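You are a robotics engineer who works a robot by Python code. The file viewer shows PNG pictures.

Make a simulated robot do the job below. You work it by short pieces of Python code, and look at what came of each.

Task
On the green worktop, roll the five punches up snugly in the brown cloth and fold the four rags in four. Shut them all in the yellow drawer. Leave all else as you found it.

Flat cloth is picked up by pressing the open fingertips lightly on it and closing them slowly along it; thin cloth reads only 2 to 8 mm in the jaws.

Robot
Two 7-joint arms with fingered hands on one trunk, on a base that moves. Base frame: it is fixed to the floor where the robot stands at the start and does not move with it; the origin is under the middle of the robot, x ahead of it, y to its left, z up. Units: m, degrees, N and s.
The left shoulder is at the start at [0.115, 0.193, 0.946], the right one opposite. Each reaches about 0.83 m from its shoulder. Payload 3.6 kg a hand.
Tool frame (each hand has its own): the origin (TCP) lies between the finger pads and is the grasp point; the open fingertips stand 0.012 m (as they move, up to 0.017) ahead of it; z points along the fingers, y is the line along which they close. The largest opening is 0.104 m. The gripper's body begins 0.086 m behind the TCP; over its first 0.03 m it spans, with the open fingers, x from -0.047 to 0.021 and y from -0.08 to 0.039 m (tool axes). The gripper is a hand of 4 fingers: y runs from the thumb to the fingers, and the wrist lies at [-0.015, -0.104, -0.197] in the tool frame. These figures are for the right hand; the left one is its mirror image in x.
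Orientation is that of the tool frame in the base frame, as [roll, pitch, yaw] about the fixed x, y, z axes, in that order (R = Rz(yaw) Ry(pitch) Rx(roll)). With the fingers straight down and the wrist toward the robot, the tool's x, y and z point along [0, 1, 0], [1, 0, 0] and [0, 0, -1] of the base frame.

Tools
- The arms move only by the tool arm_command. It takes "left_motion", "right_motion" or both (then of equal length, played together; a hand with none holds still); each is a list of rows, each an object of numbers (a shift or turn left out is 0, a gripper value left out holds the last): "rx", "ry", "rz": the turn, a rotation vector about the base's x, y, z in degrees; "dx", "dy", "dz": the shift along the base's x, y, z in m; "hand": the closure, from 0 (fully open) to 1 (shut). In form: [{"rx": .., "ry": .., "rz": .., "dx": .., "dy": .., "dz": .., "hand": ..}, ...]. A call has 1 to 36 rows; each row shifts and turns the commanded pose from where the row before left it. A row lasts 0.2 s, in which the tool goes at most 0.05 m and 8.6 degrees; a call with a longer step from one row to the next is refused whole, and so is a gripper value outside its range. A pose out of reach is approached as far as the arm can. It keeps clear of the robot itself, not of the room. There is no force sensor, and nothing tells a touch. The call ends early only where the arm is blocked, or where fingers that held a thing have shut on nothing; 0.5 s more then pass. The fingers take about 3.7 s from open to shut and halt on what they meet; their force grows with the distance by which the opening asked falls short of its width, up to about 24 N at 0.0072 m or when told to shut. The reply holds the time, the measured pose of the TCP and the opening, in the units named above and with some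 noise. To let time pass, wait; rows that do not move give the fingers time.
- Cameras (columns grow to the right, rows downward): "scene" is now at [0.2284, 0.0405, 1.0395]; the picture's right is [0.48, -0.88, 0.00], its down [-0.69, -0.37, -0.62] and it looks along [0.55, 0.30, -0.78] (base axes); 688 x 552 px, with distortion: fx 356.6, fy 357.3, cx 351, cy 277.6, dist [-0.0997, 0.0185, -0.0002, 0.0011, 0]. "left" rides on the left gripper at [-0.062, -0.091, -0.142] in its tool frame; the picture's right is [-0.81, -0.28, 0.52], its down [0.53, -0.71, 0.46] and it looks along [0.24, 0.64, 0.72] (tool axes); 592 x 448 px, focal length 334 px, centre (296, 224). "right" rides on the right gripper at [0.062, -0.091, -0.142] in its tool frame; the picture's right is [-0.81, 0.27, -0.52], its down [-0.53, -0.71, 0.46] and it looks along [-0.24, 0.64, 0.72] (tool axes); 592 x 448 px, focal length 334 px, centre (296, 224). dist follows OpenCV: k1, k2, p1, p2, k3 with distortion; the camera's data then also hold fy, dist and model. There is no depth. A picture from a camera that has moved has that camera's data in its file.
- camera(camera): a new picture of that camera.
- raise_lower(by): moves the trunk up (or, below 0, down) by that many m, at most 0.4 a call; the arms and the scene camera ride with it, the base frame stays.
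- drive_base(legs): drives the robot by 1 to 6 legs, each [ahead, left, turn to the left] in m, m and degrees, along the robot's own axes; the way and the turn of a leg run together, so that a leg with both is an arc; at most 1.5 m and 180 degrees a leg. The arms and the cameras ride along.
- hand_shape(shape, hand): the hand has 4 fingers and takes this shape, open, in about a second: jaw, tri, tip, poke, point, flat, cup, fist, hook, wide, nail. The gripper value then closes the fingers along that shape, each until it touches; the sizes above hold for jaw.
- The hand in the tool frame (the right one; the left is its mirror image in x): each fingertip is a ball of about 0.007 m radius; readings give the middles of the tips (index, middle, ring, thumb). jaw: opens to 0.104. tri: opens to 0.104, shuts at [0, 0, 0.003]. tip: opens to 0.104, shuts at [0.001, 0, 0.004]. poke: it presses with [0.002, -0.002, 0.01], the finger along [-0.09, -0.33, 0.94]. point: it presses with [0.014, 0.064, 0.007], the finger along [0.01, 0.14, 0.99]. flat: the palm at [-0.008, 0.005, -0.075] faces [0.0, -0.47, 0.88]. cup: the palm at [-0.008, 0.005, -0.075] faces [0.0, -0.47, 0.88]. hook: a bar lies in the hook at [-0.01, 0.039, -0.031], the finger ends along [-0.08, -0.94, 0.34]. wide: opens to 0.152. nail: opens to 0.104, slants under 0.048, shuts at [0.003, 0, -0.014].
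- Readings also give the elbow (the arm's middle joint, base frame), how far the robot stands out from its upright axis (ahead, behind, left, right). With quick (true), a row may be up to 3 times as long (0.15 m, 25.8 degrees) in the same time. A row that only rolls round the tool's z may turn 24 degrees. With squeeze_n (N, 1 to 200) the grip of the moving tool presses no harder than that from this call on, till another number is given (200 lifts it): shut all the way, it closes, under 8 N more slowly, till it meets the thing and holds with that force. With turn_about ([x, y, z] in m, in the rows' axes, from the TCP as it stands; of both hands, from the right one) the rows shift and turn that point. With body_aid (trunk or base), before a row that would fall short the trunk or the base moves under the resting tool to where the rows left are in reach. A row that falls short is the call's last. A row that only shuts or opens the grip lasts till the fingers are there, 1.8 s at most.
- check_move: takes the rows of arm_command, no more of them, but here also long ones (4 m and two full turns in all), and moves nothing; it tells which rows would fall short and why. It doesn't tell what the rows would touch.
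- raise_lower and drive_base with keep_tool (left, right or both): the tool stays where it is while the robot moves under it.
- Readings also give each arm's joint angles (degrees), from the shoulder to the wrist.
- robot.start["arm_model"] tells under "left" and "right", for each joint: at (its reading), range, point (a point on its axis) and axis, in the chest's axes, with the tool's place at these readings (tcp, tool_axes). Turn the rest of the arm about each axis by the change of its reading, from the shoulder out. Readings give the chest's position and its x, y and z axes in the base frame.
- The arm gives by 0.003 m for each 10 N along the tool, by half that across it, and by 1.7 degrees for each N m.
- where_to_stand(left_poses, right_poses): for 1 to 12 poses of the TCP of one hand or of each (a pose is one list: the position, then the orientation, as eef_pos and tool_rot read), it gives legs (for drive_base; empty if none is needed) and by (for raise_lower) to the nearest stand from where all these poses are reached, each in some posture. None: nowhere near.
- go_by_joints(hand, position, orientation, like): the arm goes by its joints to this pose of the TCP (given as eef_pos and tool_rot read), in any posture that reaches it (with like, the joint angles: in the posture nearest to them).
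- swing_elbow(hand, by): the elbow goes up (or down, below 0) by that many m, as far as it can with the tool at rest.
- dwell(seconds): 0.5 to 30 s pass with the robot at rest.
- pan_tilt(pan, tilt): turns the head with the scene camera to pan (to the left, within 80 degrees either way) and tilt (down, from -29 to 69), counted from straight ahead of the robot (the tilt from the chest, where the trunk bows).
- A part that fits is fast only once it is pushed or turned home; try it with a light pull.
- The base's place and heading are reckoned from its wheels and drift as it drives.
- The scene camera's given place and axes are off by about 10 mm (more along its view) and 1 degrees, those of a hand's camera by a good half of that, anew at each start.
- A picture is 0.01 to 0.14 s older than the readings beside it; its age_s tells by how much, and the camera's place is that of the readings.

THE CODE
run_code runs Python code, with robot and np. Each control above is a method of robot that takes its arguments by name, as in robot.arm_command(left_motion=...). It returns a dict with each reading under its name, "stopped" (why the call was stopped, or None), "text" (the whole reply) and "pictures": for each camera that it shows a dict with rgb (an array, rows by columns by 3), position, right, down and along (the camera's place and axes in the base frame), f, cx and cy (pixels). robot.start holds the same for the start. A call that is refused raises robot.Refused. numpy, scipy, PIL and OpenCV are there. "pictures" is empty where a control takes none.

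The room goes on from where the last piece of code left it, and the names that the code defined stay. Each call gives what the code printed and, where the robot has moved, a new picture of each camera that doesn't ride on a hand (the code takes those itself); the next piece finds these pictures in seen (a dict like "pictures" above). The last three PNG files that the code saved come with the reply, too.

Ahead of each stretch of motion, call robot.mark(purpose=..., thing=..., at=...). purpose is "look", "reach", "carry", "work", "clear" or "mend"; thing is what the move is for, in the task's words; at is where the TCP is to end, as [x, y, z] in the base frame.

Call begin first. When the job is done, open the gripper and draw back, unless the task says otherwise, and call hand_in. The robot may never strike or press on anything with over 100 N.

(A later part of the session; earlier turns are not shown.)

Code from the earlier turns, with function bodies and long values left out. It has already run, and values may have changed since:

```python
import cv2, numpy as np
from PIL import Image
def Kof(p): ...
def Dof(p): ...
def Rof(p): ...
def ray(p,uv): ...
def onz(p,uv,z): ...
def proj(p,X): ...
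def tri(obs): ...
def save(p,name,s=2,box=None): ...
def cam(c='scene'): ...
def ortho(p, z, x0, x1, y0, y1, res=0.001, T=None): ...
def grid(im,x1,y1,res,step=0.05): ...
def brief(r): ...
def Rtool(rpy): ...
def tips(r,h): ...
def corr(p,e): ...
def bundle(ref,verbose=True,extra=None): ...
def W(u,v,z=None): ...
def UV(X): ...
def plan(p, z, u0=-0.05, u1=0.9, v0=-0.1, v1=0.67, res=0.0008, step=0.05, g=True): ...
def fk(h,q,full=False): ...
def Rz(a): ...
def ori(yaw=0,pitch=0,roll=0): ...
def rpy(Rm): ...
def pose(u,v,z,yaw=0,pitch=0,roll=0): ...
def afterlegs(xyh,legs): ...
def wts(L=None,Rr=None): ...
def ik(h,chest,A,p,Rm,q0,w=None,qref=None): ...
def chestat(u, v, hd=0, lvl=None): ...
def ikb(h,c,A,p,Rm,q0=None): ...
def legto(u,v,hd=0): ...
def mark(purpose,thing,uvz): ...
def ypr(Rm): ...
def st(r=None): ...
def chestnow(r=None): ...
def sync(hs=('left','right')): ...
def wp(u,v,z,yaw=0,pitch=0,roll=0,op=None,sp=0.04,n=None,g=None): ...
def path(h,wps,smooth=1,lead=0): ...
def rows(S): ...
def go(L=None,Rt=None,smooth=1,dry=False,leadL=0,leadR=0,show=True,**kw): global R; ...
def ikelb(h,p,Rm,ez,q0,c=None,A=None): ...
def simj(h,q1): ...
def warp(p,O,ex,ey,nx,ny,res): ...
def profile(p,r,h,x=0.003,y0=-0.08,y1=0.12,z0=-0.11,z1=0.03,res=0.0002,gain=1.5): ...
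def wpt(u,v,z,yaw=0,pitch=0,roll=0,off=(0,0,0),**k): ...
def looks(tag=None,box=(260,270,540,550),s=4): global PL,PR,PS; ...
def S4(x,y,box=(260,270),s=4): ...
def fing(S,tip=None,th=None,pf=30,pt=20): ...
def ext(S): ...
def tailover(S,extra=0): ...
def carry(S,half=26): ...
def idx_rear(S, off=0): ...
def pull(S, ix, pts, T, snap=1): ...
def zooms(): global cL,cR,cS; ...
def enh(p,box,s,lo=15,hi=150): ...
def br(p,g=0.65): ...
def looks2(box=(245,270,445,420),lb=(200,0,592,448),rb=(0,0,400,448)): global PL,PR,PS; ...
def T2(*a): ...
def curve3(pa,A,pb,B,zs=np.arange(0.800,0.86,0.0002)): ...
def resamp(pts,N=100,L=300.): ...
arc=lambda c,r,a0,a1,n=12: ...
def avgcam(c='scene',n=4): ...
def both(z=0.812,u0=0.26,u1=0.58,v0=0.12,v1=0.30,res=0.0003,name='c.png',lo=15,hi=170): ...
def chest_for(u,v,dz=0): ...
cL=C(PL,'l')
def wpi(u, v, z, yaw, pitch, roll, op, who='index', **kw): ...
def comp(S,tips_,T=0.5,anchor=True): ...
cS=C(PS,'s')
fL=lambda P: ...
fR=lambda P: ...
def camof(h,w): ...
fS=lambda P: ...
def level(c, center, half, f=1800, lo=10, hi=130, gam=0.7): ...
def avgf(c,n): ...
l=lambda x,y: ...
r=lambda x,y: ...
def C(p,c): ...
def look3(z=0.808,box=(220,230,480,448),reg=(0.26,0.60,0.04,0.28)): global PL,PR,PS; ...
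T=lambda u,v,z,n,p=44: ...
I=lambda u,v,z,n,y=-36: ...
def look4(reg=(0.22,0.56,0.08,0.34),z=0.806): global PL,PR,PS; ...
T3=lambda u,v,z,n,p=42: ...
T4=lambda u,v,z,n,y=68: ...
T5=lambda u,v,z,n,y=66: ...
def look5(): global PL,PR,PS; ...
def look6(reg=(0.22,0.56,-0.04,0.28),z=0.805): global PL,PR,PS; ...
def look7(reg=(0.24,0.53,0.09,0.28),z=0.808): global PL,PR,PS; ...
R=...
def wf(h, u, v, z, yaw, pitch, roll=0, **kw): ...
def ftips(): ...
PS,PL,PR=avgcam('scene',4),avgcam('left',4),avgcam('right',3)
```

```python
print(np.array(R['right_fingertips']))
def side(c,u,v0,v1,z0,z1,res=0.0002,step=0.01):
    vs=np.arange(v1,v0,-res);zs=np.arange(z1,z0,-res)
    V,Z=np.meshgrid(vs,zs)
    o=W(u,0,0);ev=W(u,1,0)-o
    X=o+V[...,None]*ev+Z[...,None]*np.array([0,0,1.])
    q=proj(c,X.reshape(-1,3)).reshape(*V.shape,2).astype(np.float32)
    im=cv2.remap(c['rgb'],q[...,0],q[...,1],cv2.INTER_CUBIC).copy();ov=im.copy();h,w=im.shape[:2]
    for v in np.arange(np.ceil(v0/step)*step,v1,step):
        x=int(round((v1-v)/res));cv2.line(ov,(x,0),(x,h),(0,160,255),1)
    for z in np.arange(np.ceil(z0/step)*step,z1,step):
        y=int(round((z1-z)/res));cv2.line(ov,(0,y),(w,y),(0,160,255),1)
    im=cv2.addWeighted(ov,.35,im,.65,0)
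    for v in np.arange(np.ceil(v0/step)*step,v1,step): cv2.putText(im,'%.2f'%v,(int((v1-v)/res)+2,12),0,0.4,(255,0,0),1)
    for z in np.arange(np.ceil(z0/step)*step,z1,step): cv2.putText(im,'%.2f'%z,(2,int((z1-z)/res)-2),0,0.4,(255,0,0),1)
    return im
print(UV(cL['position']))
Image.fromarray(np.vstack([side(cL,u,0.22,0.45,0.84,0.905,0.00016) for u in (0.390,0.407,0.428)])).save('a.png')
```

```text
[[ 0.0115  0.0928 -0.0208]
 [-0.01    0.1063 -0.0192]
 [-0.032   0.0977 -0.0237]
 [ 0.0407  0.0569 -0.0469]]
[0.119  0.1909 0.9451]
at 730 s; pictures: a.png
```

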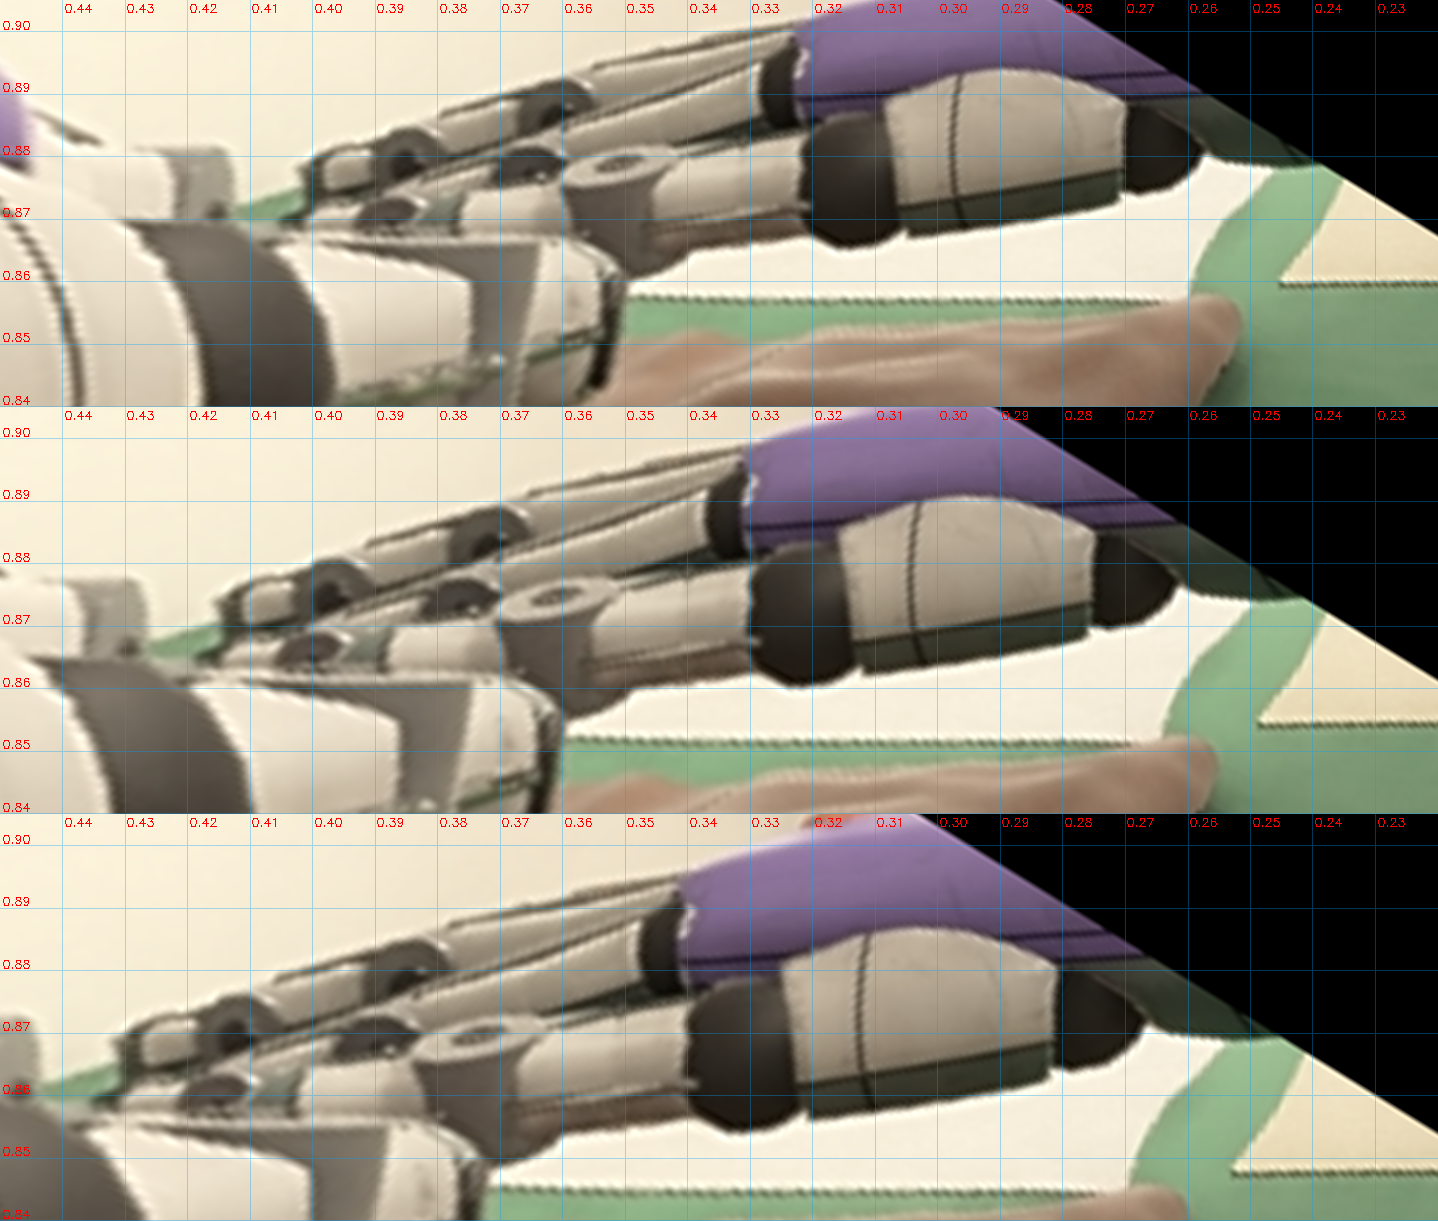

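```python
def wt(h,u,v,z,yaw,pitch,roll=0,**kw):
    # waypoint by the centre of the flat hand's thumb tip
    t=np.array([-0.0407 if h=='left' else 0.0407,0.0569,-0.0469])
    w=wp(u,v,z,yaw,pitch,roll,**kw);w['p']=w['p']-w['R']@t;return w
mark('reach','punches in the brown cloth',UV(wt('right',0.428,0.42,0.8155,0,26,10)['p']))
go(Rt=[wt('right',0.425,0.417,0.842,0,26,10,n=3),wt('right',0.428,0.42,0.822,0,26,10,n=3),wt('right',0.428,0.42,0.816,0,26,10,n=2),wt('right',0.428,0.42,0.816,0,26,10,n=1)])
ftips();print(np.array(R['right_fingertips']))
PS,PL,PR=avgcam('scene',3),avgcam('left',3),avgcam('right',2);zooms()
save(np.hstack([br(PL)['rgb'],br(PR)['rgb']]),'a.png',1.5)
Image.fromarray(side(cL,0.435,0.22,0.50,0.795,0.875,0.00018)).save('c.png')
```

```text
left uvz [0.2052 0.2994 0.8349] ypr [-61.9  15.2  -0.1] open 0.0 flat q [ 64.  36. -45.  55. 103. -56. -75.] elb [ 0.05 -0.04  1.06]
right uvz [0.4747 0.3872 0.7579] ypr [-0.  26.   9.7] open 0.0 flat q [ 70.   4. -82.  38. -22. -42.  95.] elb [0.59 0.   1.04]
t 731.6 base [ 0.4035 -0.287 ] 0.3 chest [ 0.4065 -0.2575  1.2491]
 err right [-1.5  1.2  2. ] tips z [0.8082 0.816  0.8195 0.8117]
left [[0.2866, 0.329, 0.884], [0.2869, 0.3543, 0.8821], [0.2666, 0.3691, 0.8837], [0.2605, 0.2838, 0.8945]]
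right [[0.4599, 0.4625, 0.8152], [0.4814, 0.4737, 0.823], [0.5023, 0.4624, 0.8265], [0.4276, 0.421, 0.8187]]
[[ 0.0115  0.0928 -0.0208]
 [-0.01    0.1063 -0.0192]
 [-0.032   0.0977 -0.0237]
 [ 0.0397  0.057  -0.0472]]
at 732 s; pictures: scene, a.png, c.png
```

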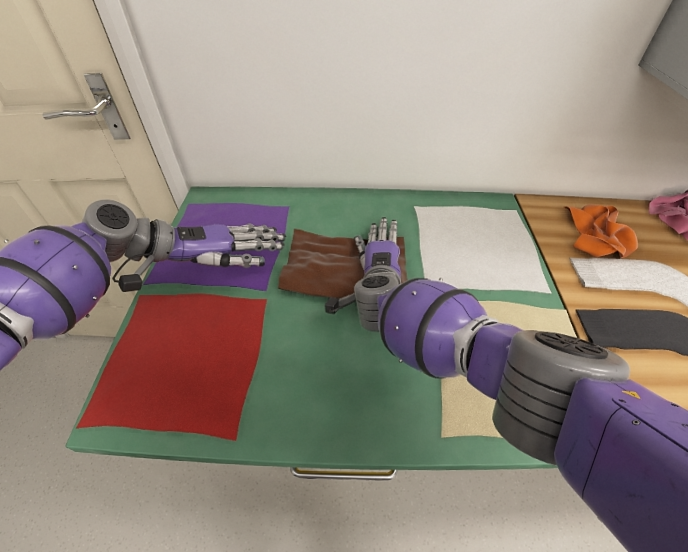

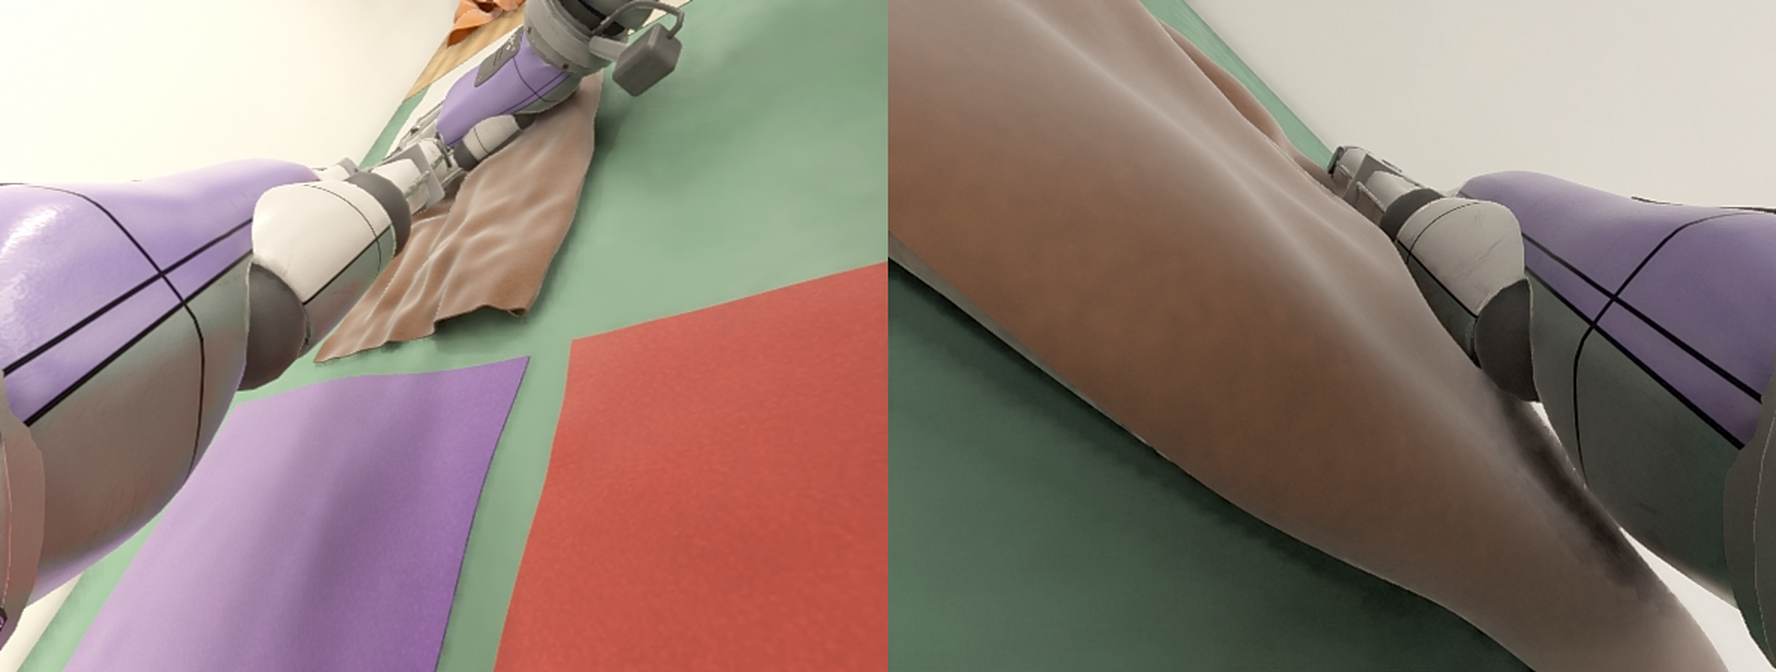

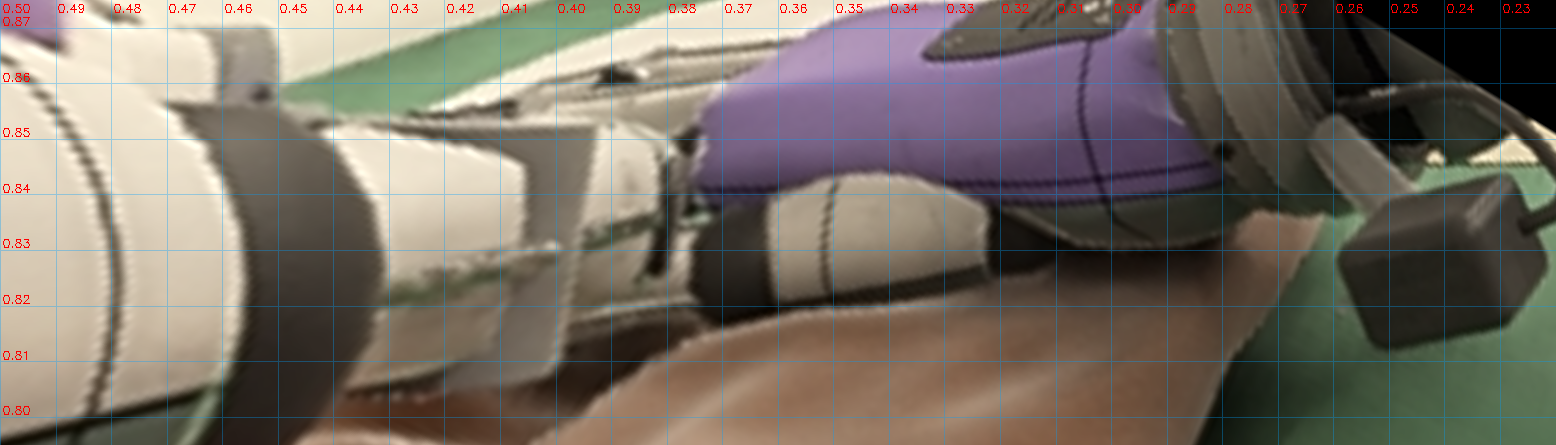

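```python
mark('work','punches in the brown cloth',UV(wt('right',0.428,0.28,0.8225,0,26,10)['p']))
go(Rt=[wt('right',0.428,0.35,0.8190,0,26,10,n=6)])
print(np.array(R['right_fingertips'])[3])
PS1=avgcam('scene',2)
go(Rt=[wt('right',0.428,0.28,0.8222,0,26,10,n=6)])
ftips();print(np.array(R['right_fingertips']))
PS,PL,PR=avgcam('scene',3),avgcam('left',3),avgcam('right',2);zooms()
save(np.hstack([br(PL)['rgb'],br(PR)['rgb']]),'a.png',1.5)
save(np.hstack([plan(br(c),0.808,0.25,0.55,0.16,0.46,res=0.0004,step=0.02) for c in (C(PS1,'s'),cS)]),'b.png',1.15)
```

```text
left uvz [0.2053 0.2994 0.835 ] ypr [-61.9  15.2  -0.1] open 0.0 flat q [ 64.  36. -45.  55. 103. -56. -75.] elb [ 0.05 -0.04  1.06]
right uvz [0.4758 0.3169 0.7614] ypr [-0.2 26.2  9.5] open 0.0 flat q [ 64.  17. -84.  67. -22. -59.  93.] elb [ 0.66 -0.02  1.02]
t 733.2 base [ 0.4035 -0.287 ] 0.3 chest [ 0.4066 -0.2574  1.2489]
 err right [-0.4  0.9  2.5] tips z [0.8121 0.8198 0.8232 0.8147]
[ 0.0404  0.056  -0.047 ]
left uvz [0.205  0.2995 0.835 ] ypr [-61.9  15.2  -0.1] open 0.0 flat q [ 64.  36. -45.  55. 103. -56. -75.] elb [ 0.05 -0.04  1.06]
right uvz [0.4767 0.2463 0.7627] ypr [-0.1 26.3  9.8] open 0.0 flat q [ 59.  23. -86.  85. -26. -70.  93.] elb [ 0.7  -0.05  1.01]
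t 734.9 base [ 0.4035 -0.287 ] 0.3 chest [ 0.4064 -0.2572  1.2488]
 err right [0.5 0.3 0.6] tips z [0.8134 0.8212 0.8248 0.8159]
left [[0.2865, 0.3292, 0.8841], [0.2868, 0.3544, 0.8822], [0.2665, 0.3693, 0.8838], [0.2604, 0.284, 0.8946]]
right [[0.462, 0.3213, 0.8204], [0.4834, 0.3325, 0.8282], [0.5043, 0.3211, 0.8318], [0.4282, 0.2799, 0.8229]]
[[ 0.0115  0.0928 -0.0208]
 [-0.01    0.1063 -0.0192]
 [-0.032   0.0977 -0.0237]
 [ 0.0412  0.0567 -0.0469]]
at 735 s; pictures: scene, a.png, b.png
```

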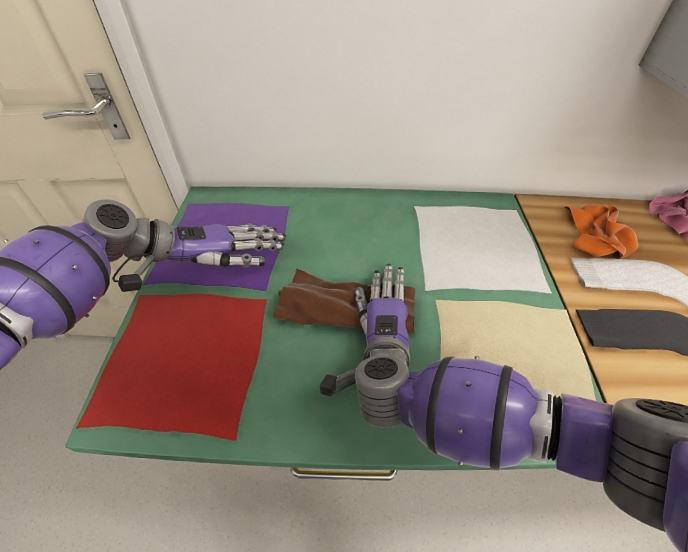

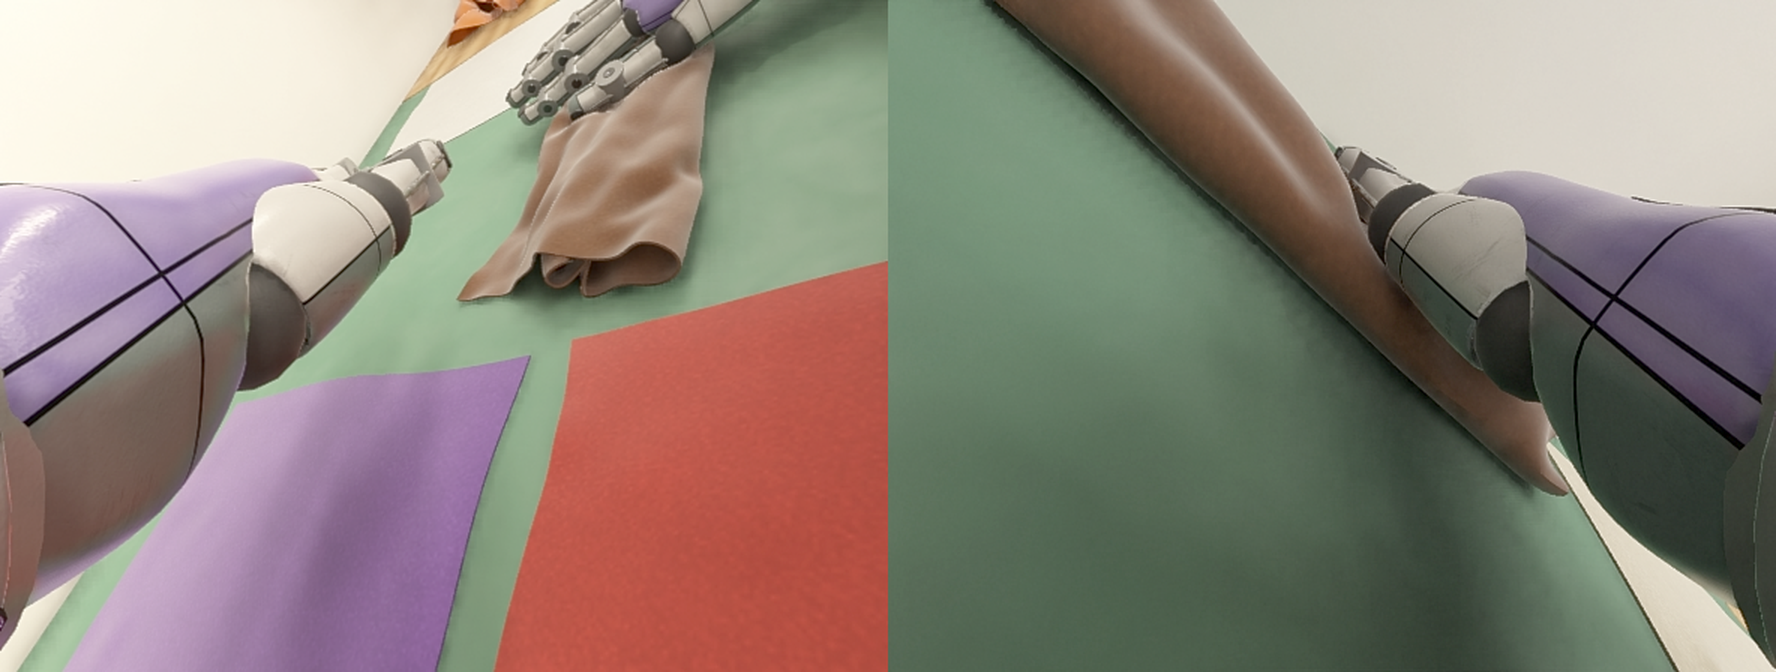

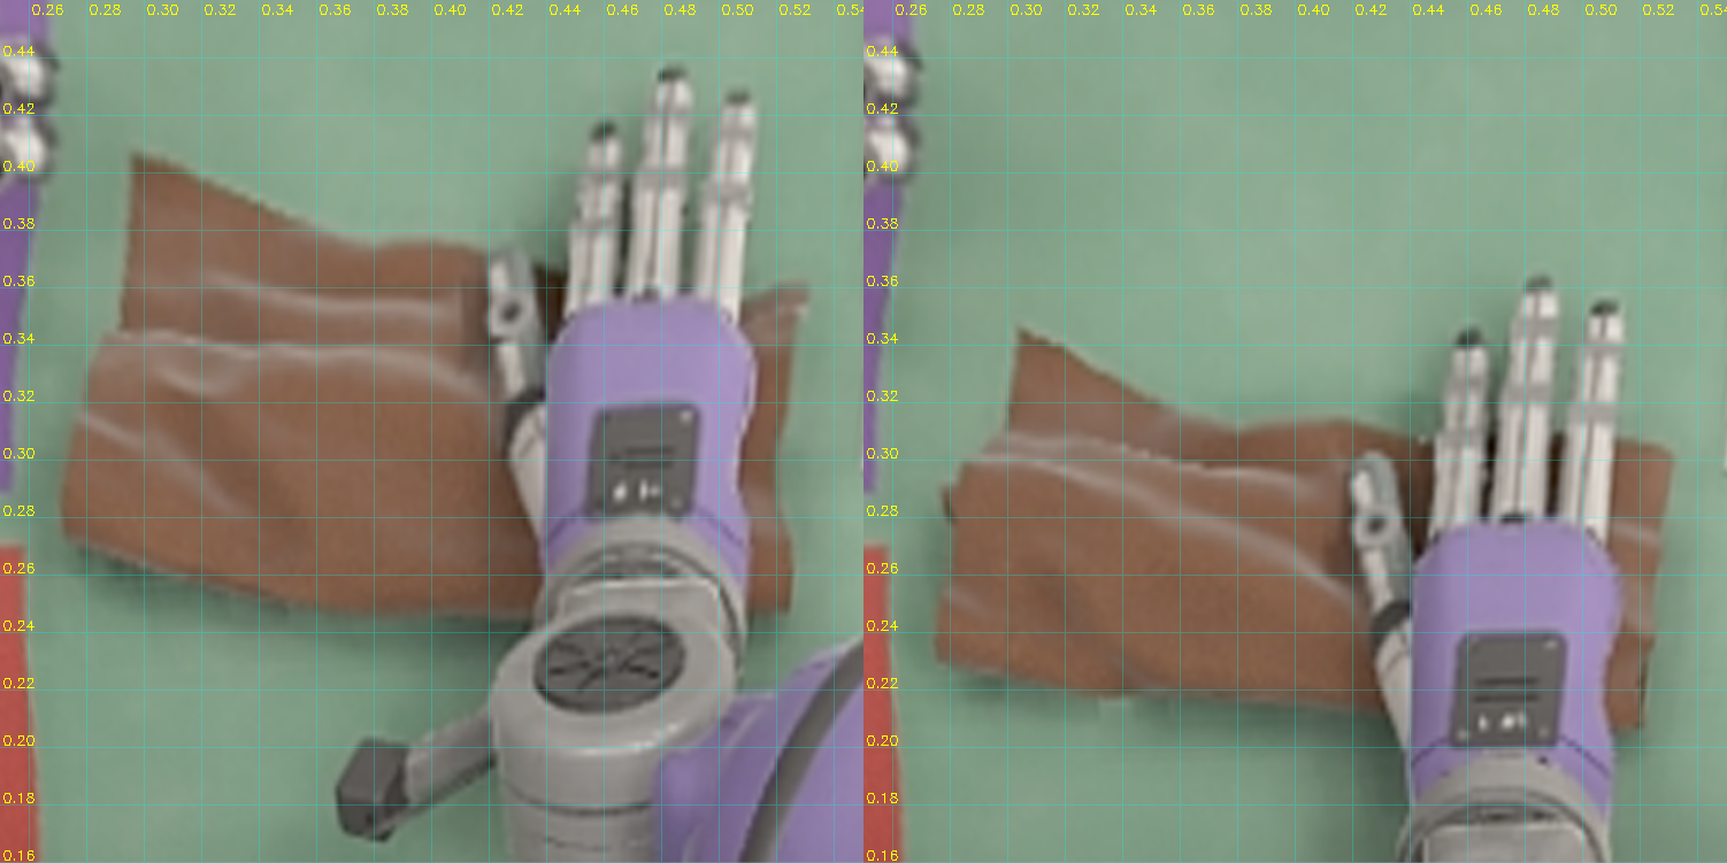

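```python
mark('work','punches in the brown cloth',UV(wt('right',0.428,0.17,0.822,0,26,10)['p']))
go(Rt=[wt('right',0.428,0.27,0.8210,0,26,10,n=1),wt('right',0.428,0.225,0.8212,0,26,11,n=4)])
print(np.array(R['right_fingertips']))
PS1=avgcam('scene',2)
go(Rt=[wt('right',0.428,0.17,0.8216,0,26,12,n=5)])
ftips();print(np.array(R['right_fingertips']))
PS,PL,PR=avgcam('scene',3),avgcam('left',3),avgcam('right',2);zooms()
save(np.hstack([br(PL)['rgb'],br(PR)['rgb']]),'a.png',1.5)
save(np.hstack([plan(br(c),0.808,0.25,0.55,0.08,0.38,res=0.0004,step=0.02) for c in (C(PS1,'s'),cS)]),'b.png',1.15)
```

```text
left uvz [0.2051 0.2996 0.8348] ypr [-61.9  15.2  -0.1] open 0.0 flat q [ 64.  36. -45.  55. 103. -56. -75.] elb [ 0.05 -0.04  1.06]
right uvz [0.4769 0.1915 0.7637] ypr [ 0.  26.5 11. ] open 0.0 flat q [ 55.  26. -88.  94. -30. -79.  93.] elb [ 0.71 -0.07  1.  ]
t 736.5 base [ 0.4035 -0.287 ] 0.3 chest [ 0.4064 -0.257   1.249 ]
 err right [-0.   0.9  1.8] tips z [0.8144 0.8227 0.8265 0.8167]
[[ 0.0115  0.0928 -0.0208]
 [-0.01    0.1063 -0.0192]
 [-0.032   0.0977 -0.0237]
 [ 0.041   0.0577 -0.0469]]
left uvz [0.2051 0.2996 0.8348] ypr [-61.9  15.2  -0.1] open 0.0 flat q [ 64.  36. -45.  55. 103. -56. -75.] elb [ 0.05 -0.04  1.06]
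right uvz [0.4778 0.1355 0.7638] ypr [-0.1 26.4 12.2] open 0.0 flat q [ 51.  28. -92. 101. -34. -87.  93.] elb [ 0.72 -0.09  0.99]
t 738.0 base [ 0.4035 -0.287 ] 0.3 chest [ 0.4063 -0.257   1.2489]
 err right [0.2 0.2 0.8] tips z [0.8141 0.8227 0.827  0.8148]
left [[0.2865, 0.3293, 0.8839], [0.2868, 0.3545, 0.882], [0.2665, 0.3694, 0.8836], [0.2604, 0.284, 0.8944]]
right [[0.4623, 0.2107, 0.8211], [0.4837, 0.2215, 0.8297], [0.5042, 0.2097, 0.834], [0.4265, 0.1689, 0.8218]]
[[ 0.0115  0.0928 -0.0208]
 [-0.01    0.1063 -0.0192]
 [-0.032   0.0977 -0.0237]
 [ 0.0424  0.0556 -0.0472]]
at 738 s; pictures: scene, a.png, b.png
```

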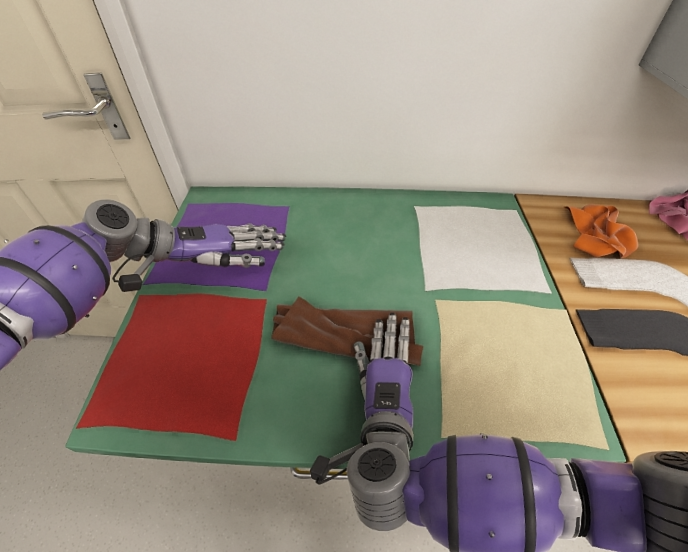

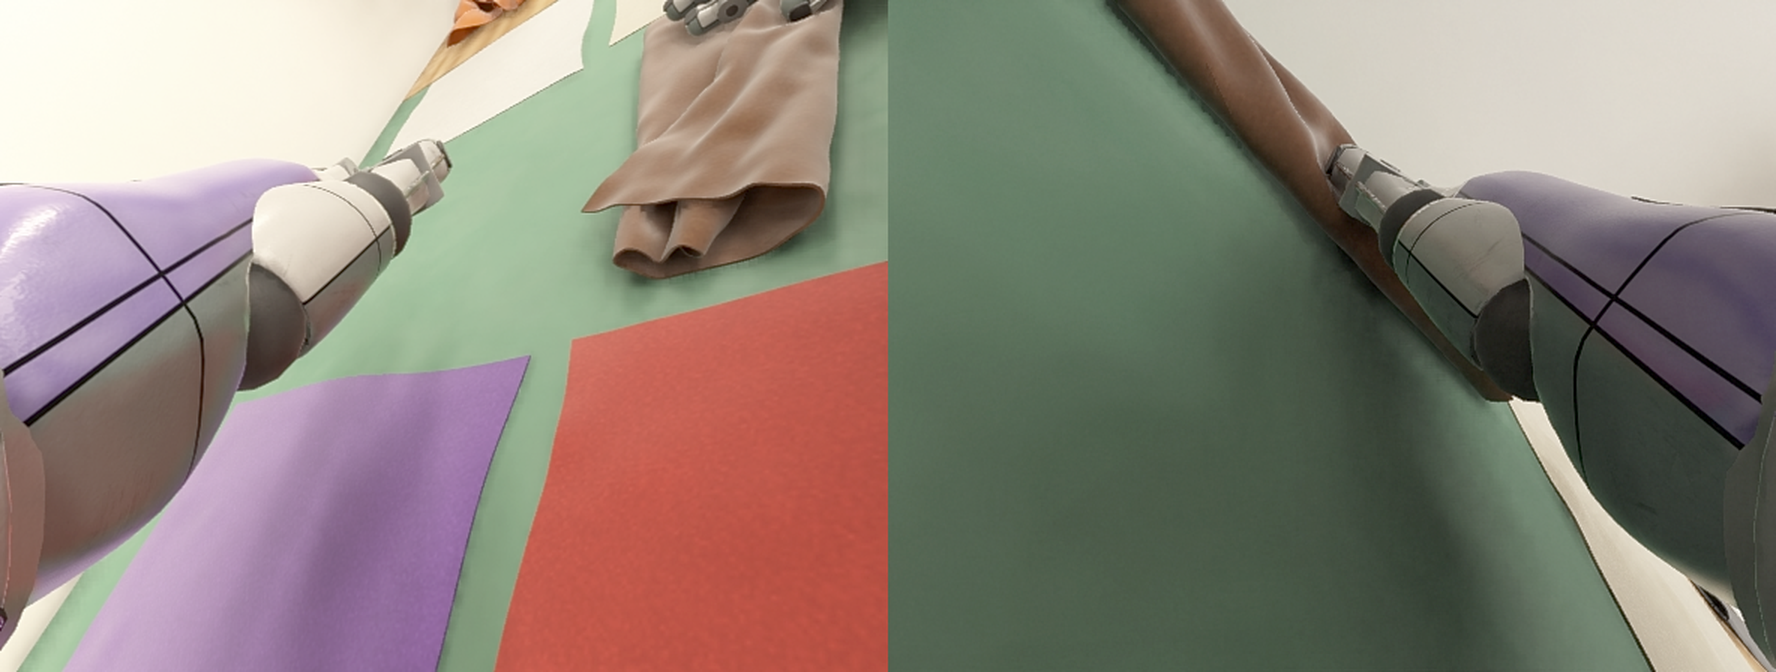

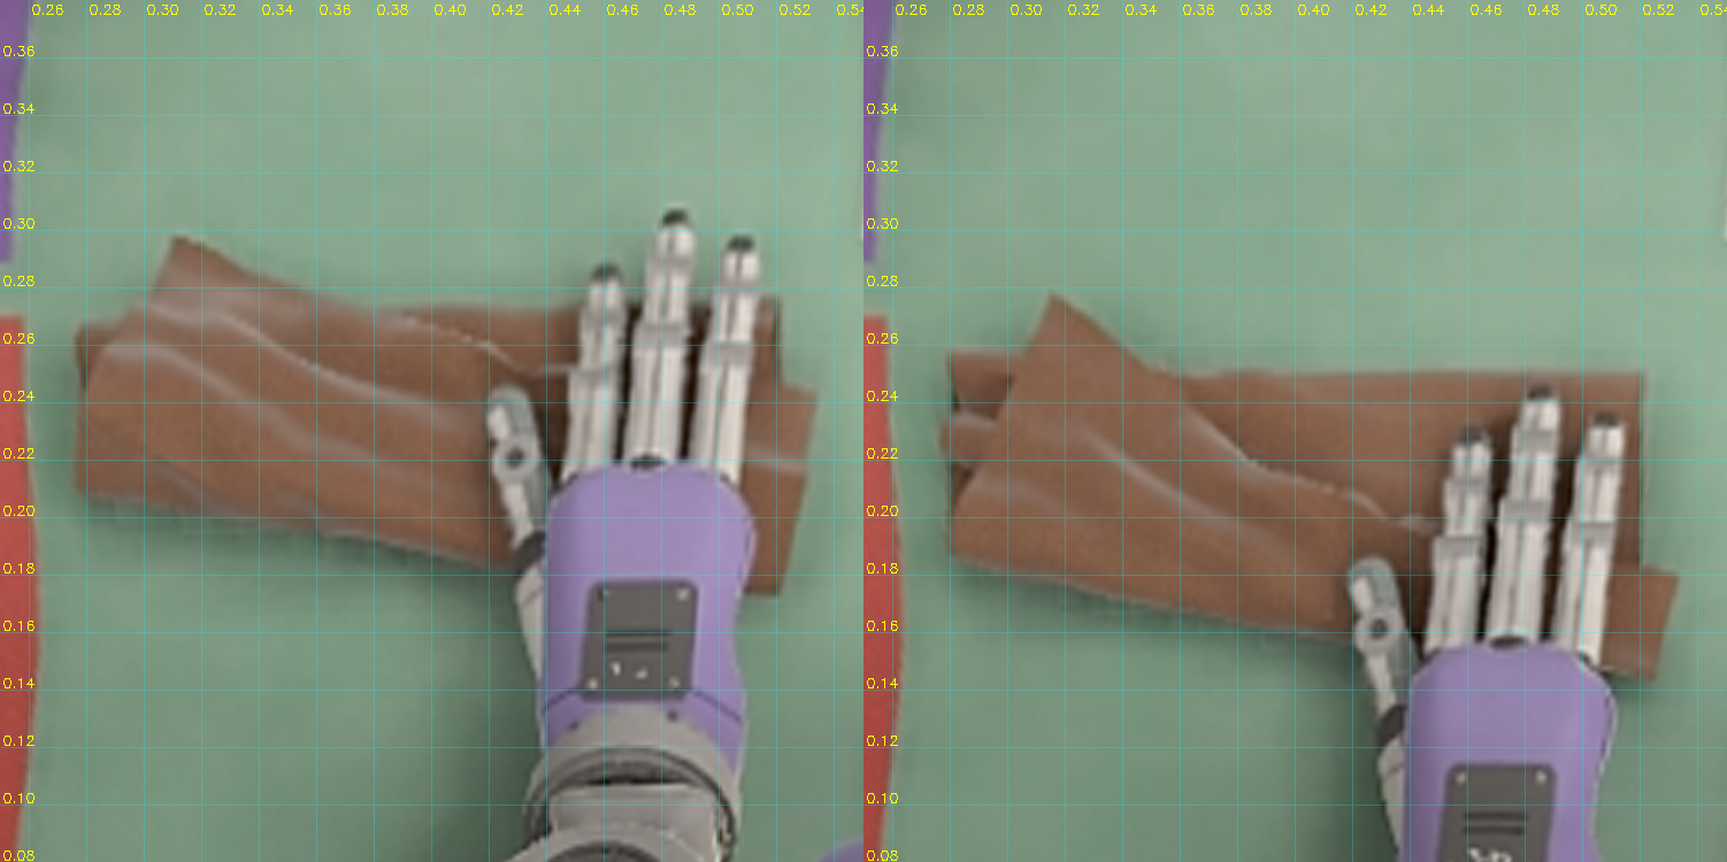

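```python
mark('reach','punches in the brown cloth',UV(wt('right',0.432,0.27,0.845,0,26,10)['p']))
go(Rt=[wt('right',0.428,0.172,0.845,0,26,11,n=2),wt('right',0.435,0.215,0.868,0,24,8,n=2),wt('right',0.44,0.262,0.868,0,24,8,n=2)],
   L=[wf('left',0.295,0.31,0.875,-56,8,0,n=3),wf('left',0.305,0.262,0.868,-50,0,0,n=3)])
PS,PL,PR=avgcam('scene',4),avgcam('left',3),avgcam('right',3);zooms()
save(np.hstack([br(PL)['rgb'],br(PR)['rgb']]),'a.png',1.5)
save(plan(br(cS),0.812,0.25,0.55,0.1,0.34,res=0.0004,step=0.02),'b.png',1.3)
```

```text
left uvz [0.231  0.1859 0.8488] ypr [-50.2   0.3  -0.2] open 0.0 flat q [ 58.  54. -57. 102.  68. -47. -13.] elb [-0.03 -0.1   1.09]
right uvz [0.4868 0.227  0.8077] ypr [ 0.3 23.9  8.2] open 0.0 flat q [ 61.  31. -85. 100. -19. -75.  87.] elb [ 0.73 -0.05  1.03]
t 740.0 base [ 0.4035 -0.287 ] 0.3 chest [ 0.4063 -0.2569  1.2488]
 err left [-0.4 -0.1 -0.3] tips z [0.8672 0.8622 0.8666 0.8887]
 err right [-0.1  0.4  0.1] tips z [0.8556 0.8624 0.8659 0.8607]
at 740 s; pictures: scene, a.png, b.png
```

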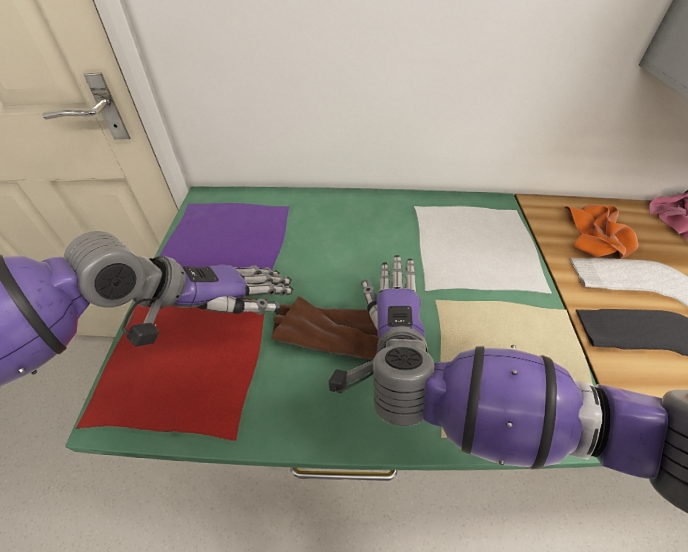

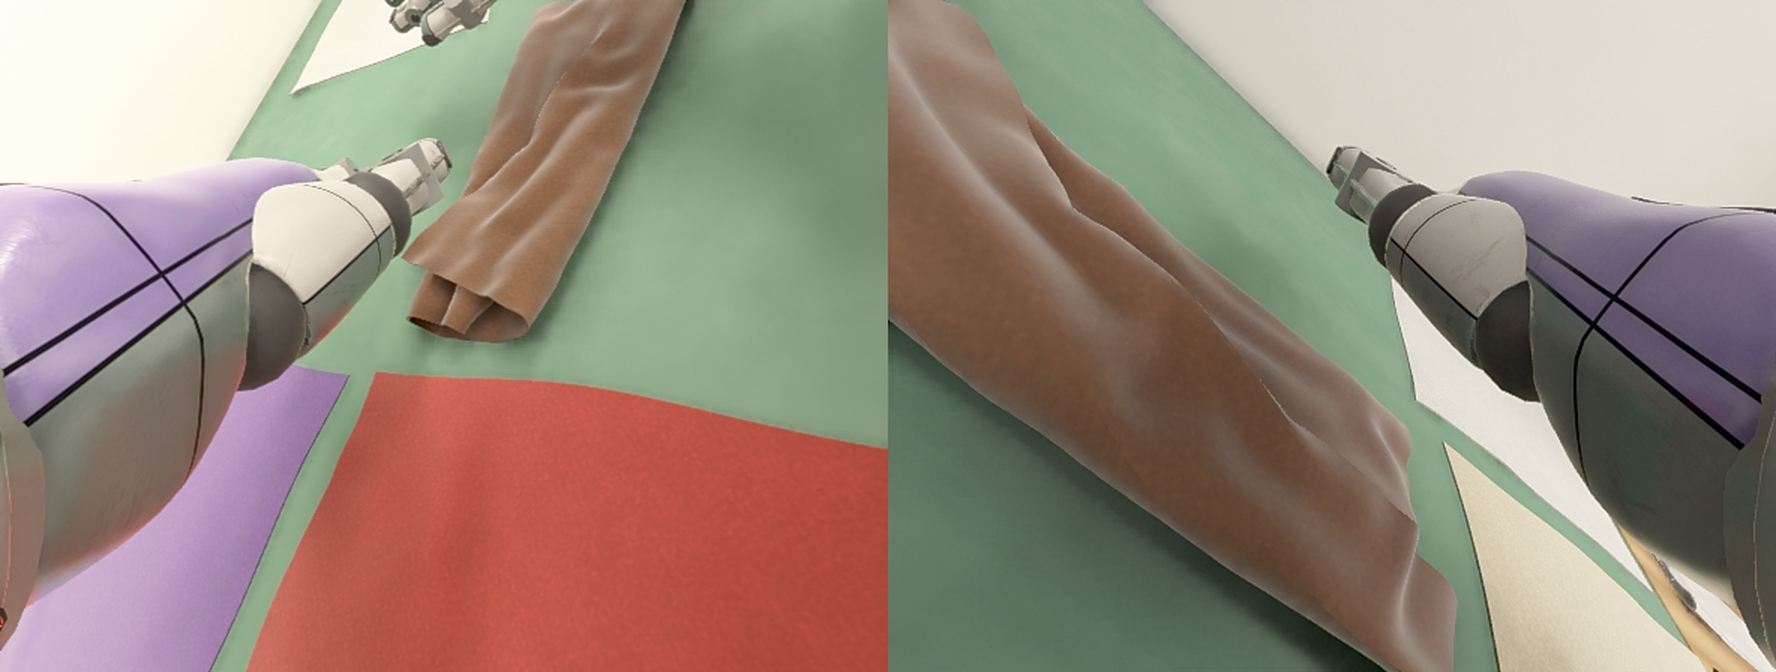

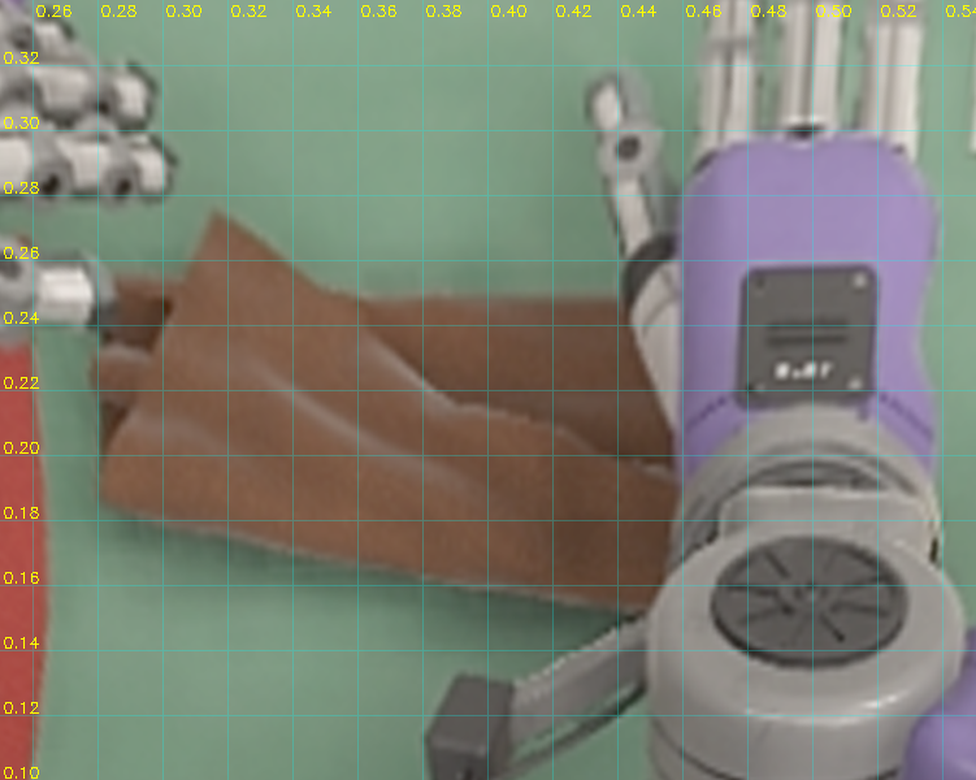

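```python
go(Rt=[wt('right',0.432,0.285,0.842,0,26,10,n=2),wt('right',0.430,0.288,0.824,0,26,10,n=2),wt('right',0.430,0.288,0.8185,0,26,10,n=2),wt('right',0.430,0.288,0.8185,0,26,10,n=1)],
   L=[wf('left',0.314,0.236,0.845,-64,-5,0,n=2),wf('left',0.315,0.233,0.822,-68,-6,0,n=2),wf('left',0.315,0.233,0.8095,-68,-6,0,n=2),wf('left',0.315,0.233,0.8095,-68,-6,0,n=1)])
ftips();print(np.array(R['left_fingertips']))
mark('work','punches in the brown cloth',UV(wt('right',0.43,0.195,0.8225,0,26,10)['p']))
go(Rt=[wt('right',0.430,0.195,0.8222,0,26,10,n=9)],L=[wf('left',0.303,0.128,0.8085,-68,-6,0,n=9)])
ftips()
PS,PL,PR=avgcam('scene',4),avgcam('left',3),avgcam('right',3);zooms()
save(np.hstack([br(PL)['rgb'],br(PR)['rgb']]),'a.png',1.5)
save(plan(br(cS),0.812,0.25,0.55,0.05,0.29,res=0.0004,step=0.02),'b.png',1.3)
```

```text
left uvz [0.2203 0.1827 0.8016] ypr [-68.1  -5.8  -0.2] open 0.0 flat q [ 62.  48. -61.  88.  80. -54. -42.] elb [-0.   -0.08  1.08]
right uvz [0.4773 0.2542 0.7599] ypr [ 0.1 26.1  9.6] open 0.0 flat q [ 60.  23. -86.  82. -25. -68.  93.] elb [ 0.69 -0.05  1.01]
t 741.8 base [ 0.4035 -0.287 ] 0.3 chest [ 0.4064 -0.2572  1.249 ]
 err left [ 0.1 -0.2 -0.1] tips z [0.8097 0.8035 0.809  0.8353]
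 err right [-1.   0.2  1.5] tips z [0.8104 0.8181 0.8216 0.8137]
left [[0.3155, 0.2079, 0.8167], [0.3171, 0.2324, 0.8105], [0.2997, 0.2498, 0.816], [0.291, 0.1682, 0.8423]]
right [[0.4623, 0.3293, 0.8174], [0.4837, 0.3406, 0.8251], [0.5047, 0.3294, 0.8286], [0.4297, 0.2881, 0.8207]]
[[-0.0121  0.0957 -0.0249]
 [ 0.01    0.1069 -0.0198]
 [ 0.0327  0.0968 -0.0242]
 [-0.0397  0.0557 -0.0467]]
left uvz [0.2086 0.0767 0.8014] ypr [-68.1  -5.8  -0.3] open 0.0 flat q [ 49.  63. -61. 111.  72. -45. -30.] elb [-0.05 -0.15  1.1 ]
right uvz [0.478  0.1615 0.7629] ypr [ 0.  26.3  9.7] open 0.0 flat q [ 53.  28. -90.  99. -32. -81.  94.] elb [ 0.72 -0.08  1.  ]
t 744.1 base [ 0.4035 -0.287 ] 0.3 chest [ 0.4063 -0.2571  1.2491]
 err left [ 0.5 -1.2  0.7] tips z [0.8094 0.8039 0.8089 0.835 ]
 err right [-0.2  0.5  0.8] tips z [0.8129 0.8214 0.8249 0.8167]
left [[0.3039, 0.1018, 0.8164], [0.3059, 0.1264, 0.8109], [0.2881, 0.1438, 0.8159], [0.2793, 0.0621, 0.842]]
right [[0.464, 0.2371, 0.8199], [0.4846, 0.2478, 0.8284], [0.5055, 0.2364, 0.8319], [0.4304, 0.1954, 0.8237]]
at 744 s; pictures: scene, a.png, b.png
```

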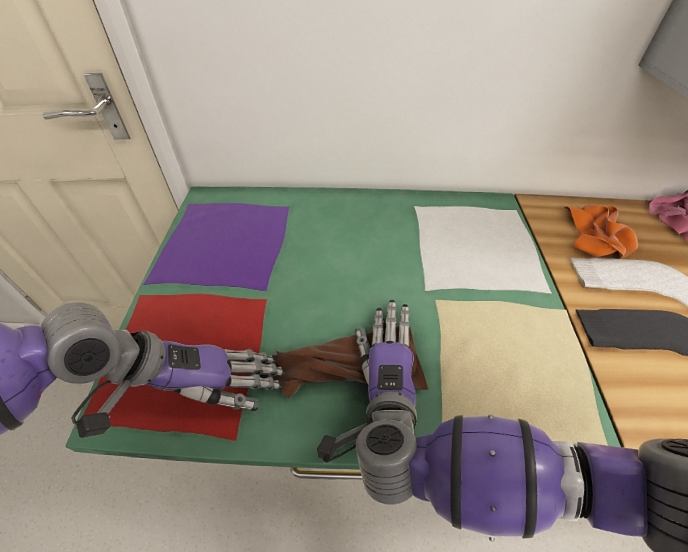

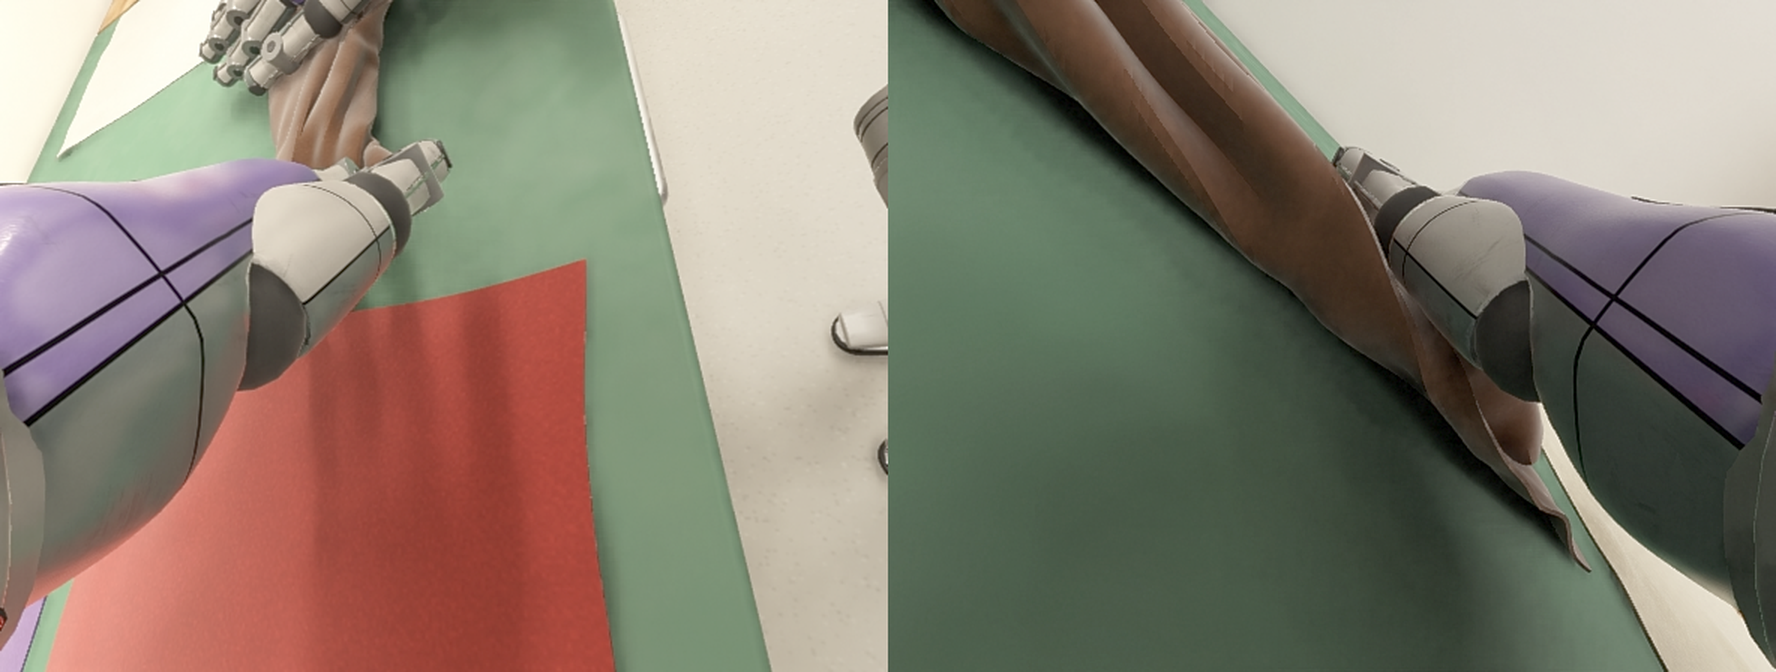

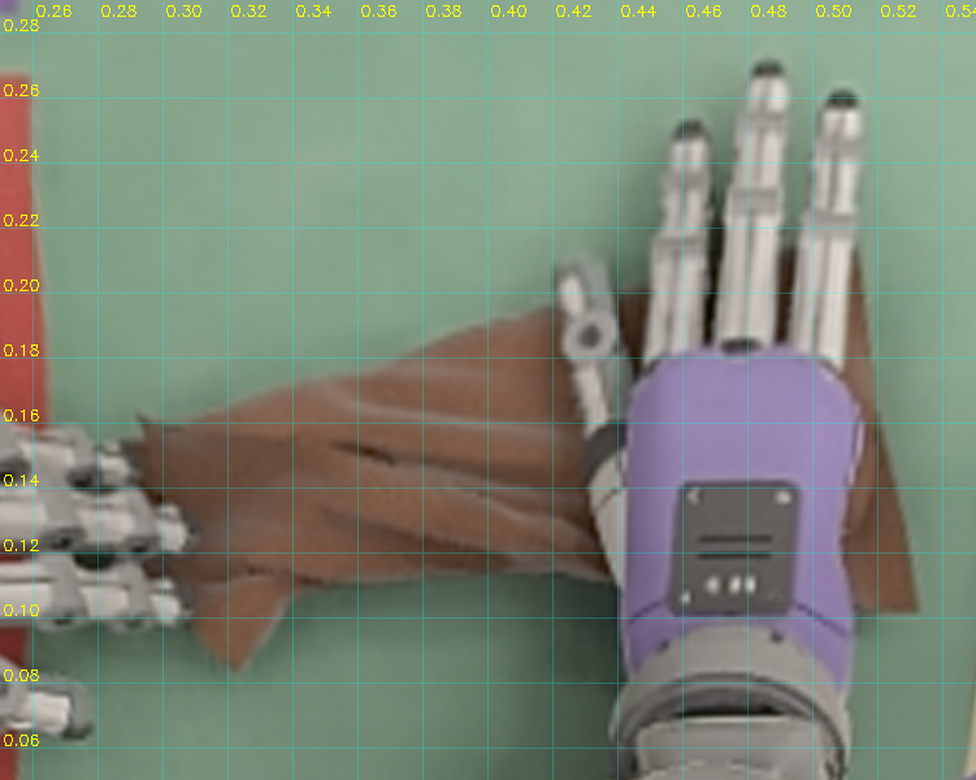

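```python
mark('clear','brown cloth',(0.53,0.12,0.87))
go(Rt=[wt('right',0.431,0.195,0.85,0,25,10,n=2),wp(0.52,0.15,0.86,18,14,4,n=3),wp(0.54,0.13,0.885,40,8,0,n=3)],
   L=[wf('left',0.303,0.128,0.835,-68,-5,0,n=2),wp(0.235,0.105,0.865,-58,2,0,n=3),wp(0.25,0.12,0.885,-48,6,0,n=3)])
look6((0.25,0.55,0.04,0.27),0.812)
```

```text
left uvz [0.2495 0.1195 0.8854] ypr [-48.2   5.9  -0. ] open 0.0 flat q [ 50.  65. -54. 123.  56. -41.   4.] elb [-0.06 -0.15  1.12]
right uvz [0.5401 0.1291 0.8843] ypr [40.1  8.3  0.3] open 0.0 flat q [ 82.  65. -95. 125.  29. -34.  46.] elb [ 0.87 -0.1   1.16]
t 746.3 base [ 0.4035 -0.287 ] 0.3 chest [ 0.4063 -0.2567  1.2482]
 err left [-0.5 -0.5  0.4] tips z [0.913  0.9074 0.9124 0.9306]
 err right [ 0.1 -0.9 -0.7] tips z [0.9114 0.9117 0.915  0.9315]
at 746 s; pictures: scene, a.png, b.png, c.png
```

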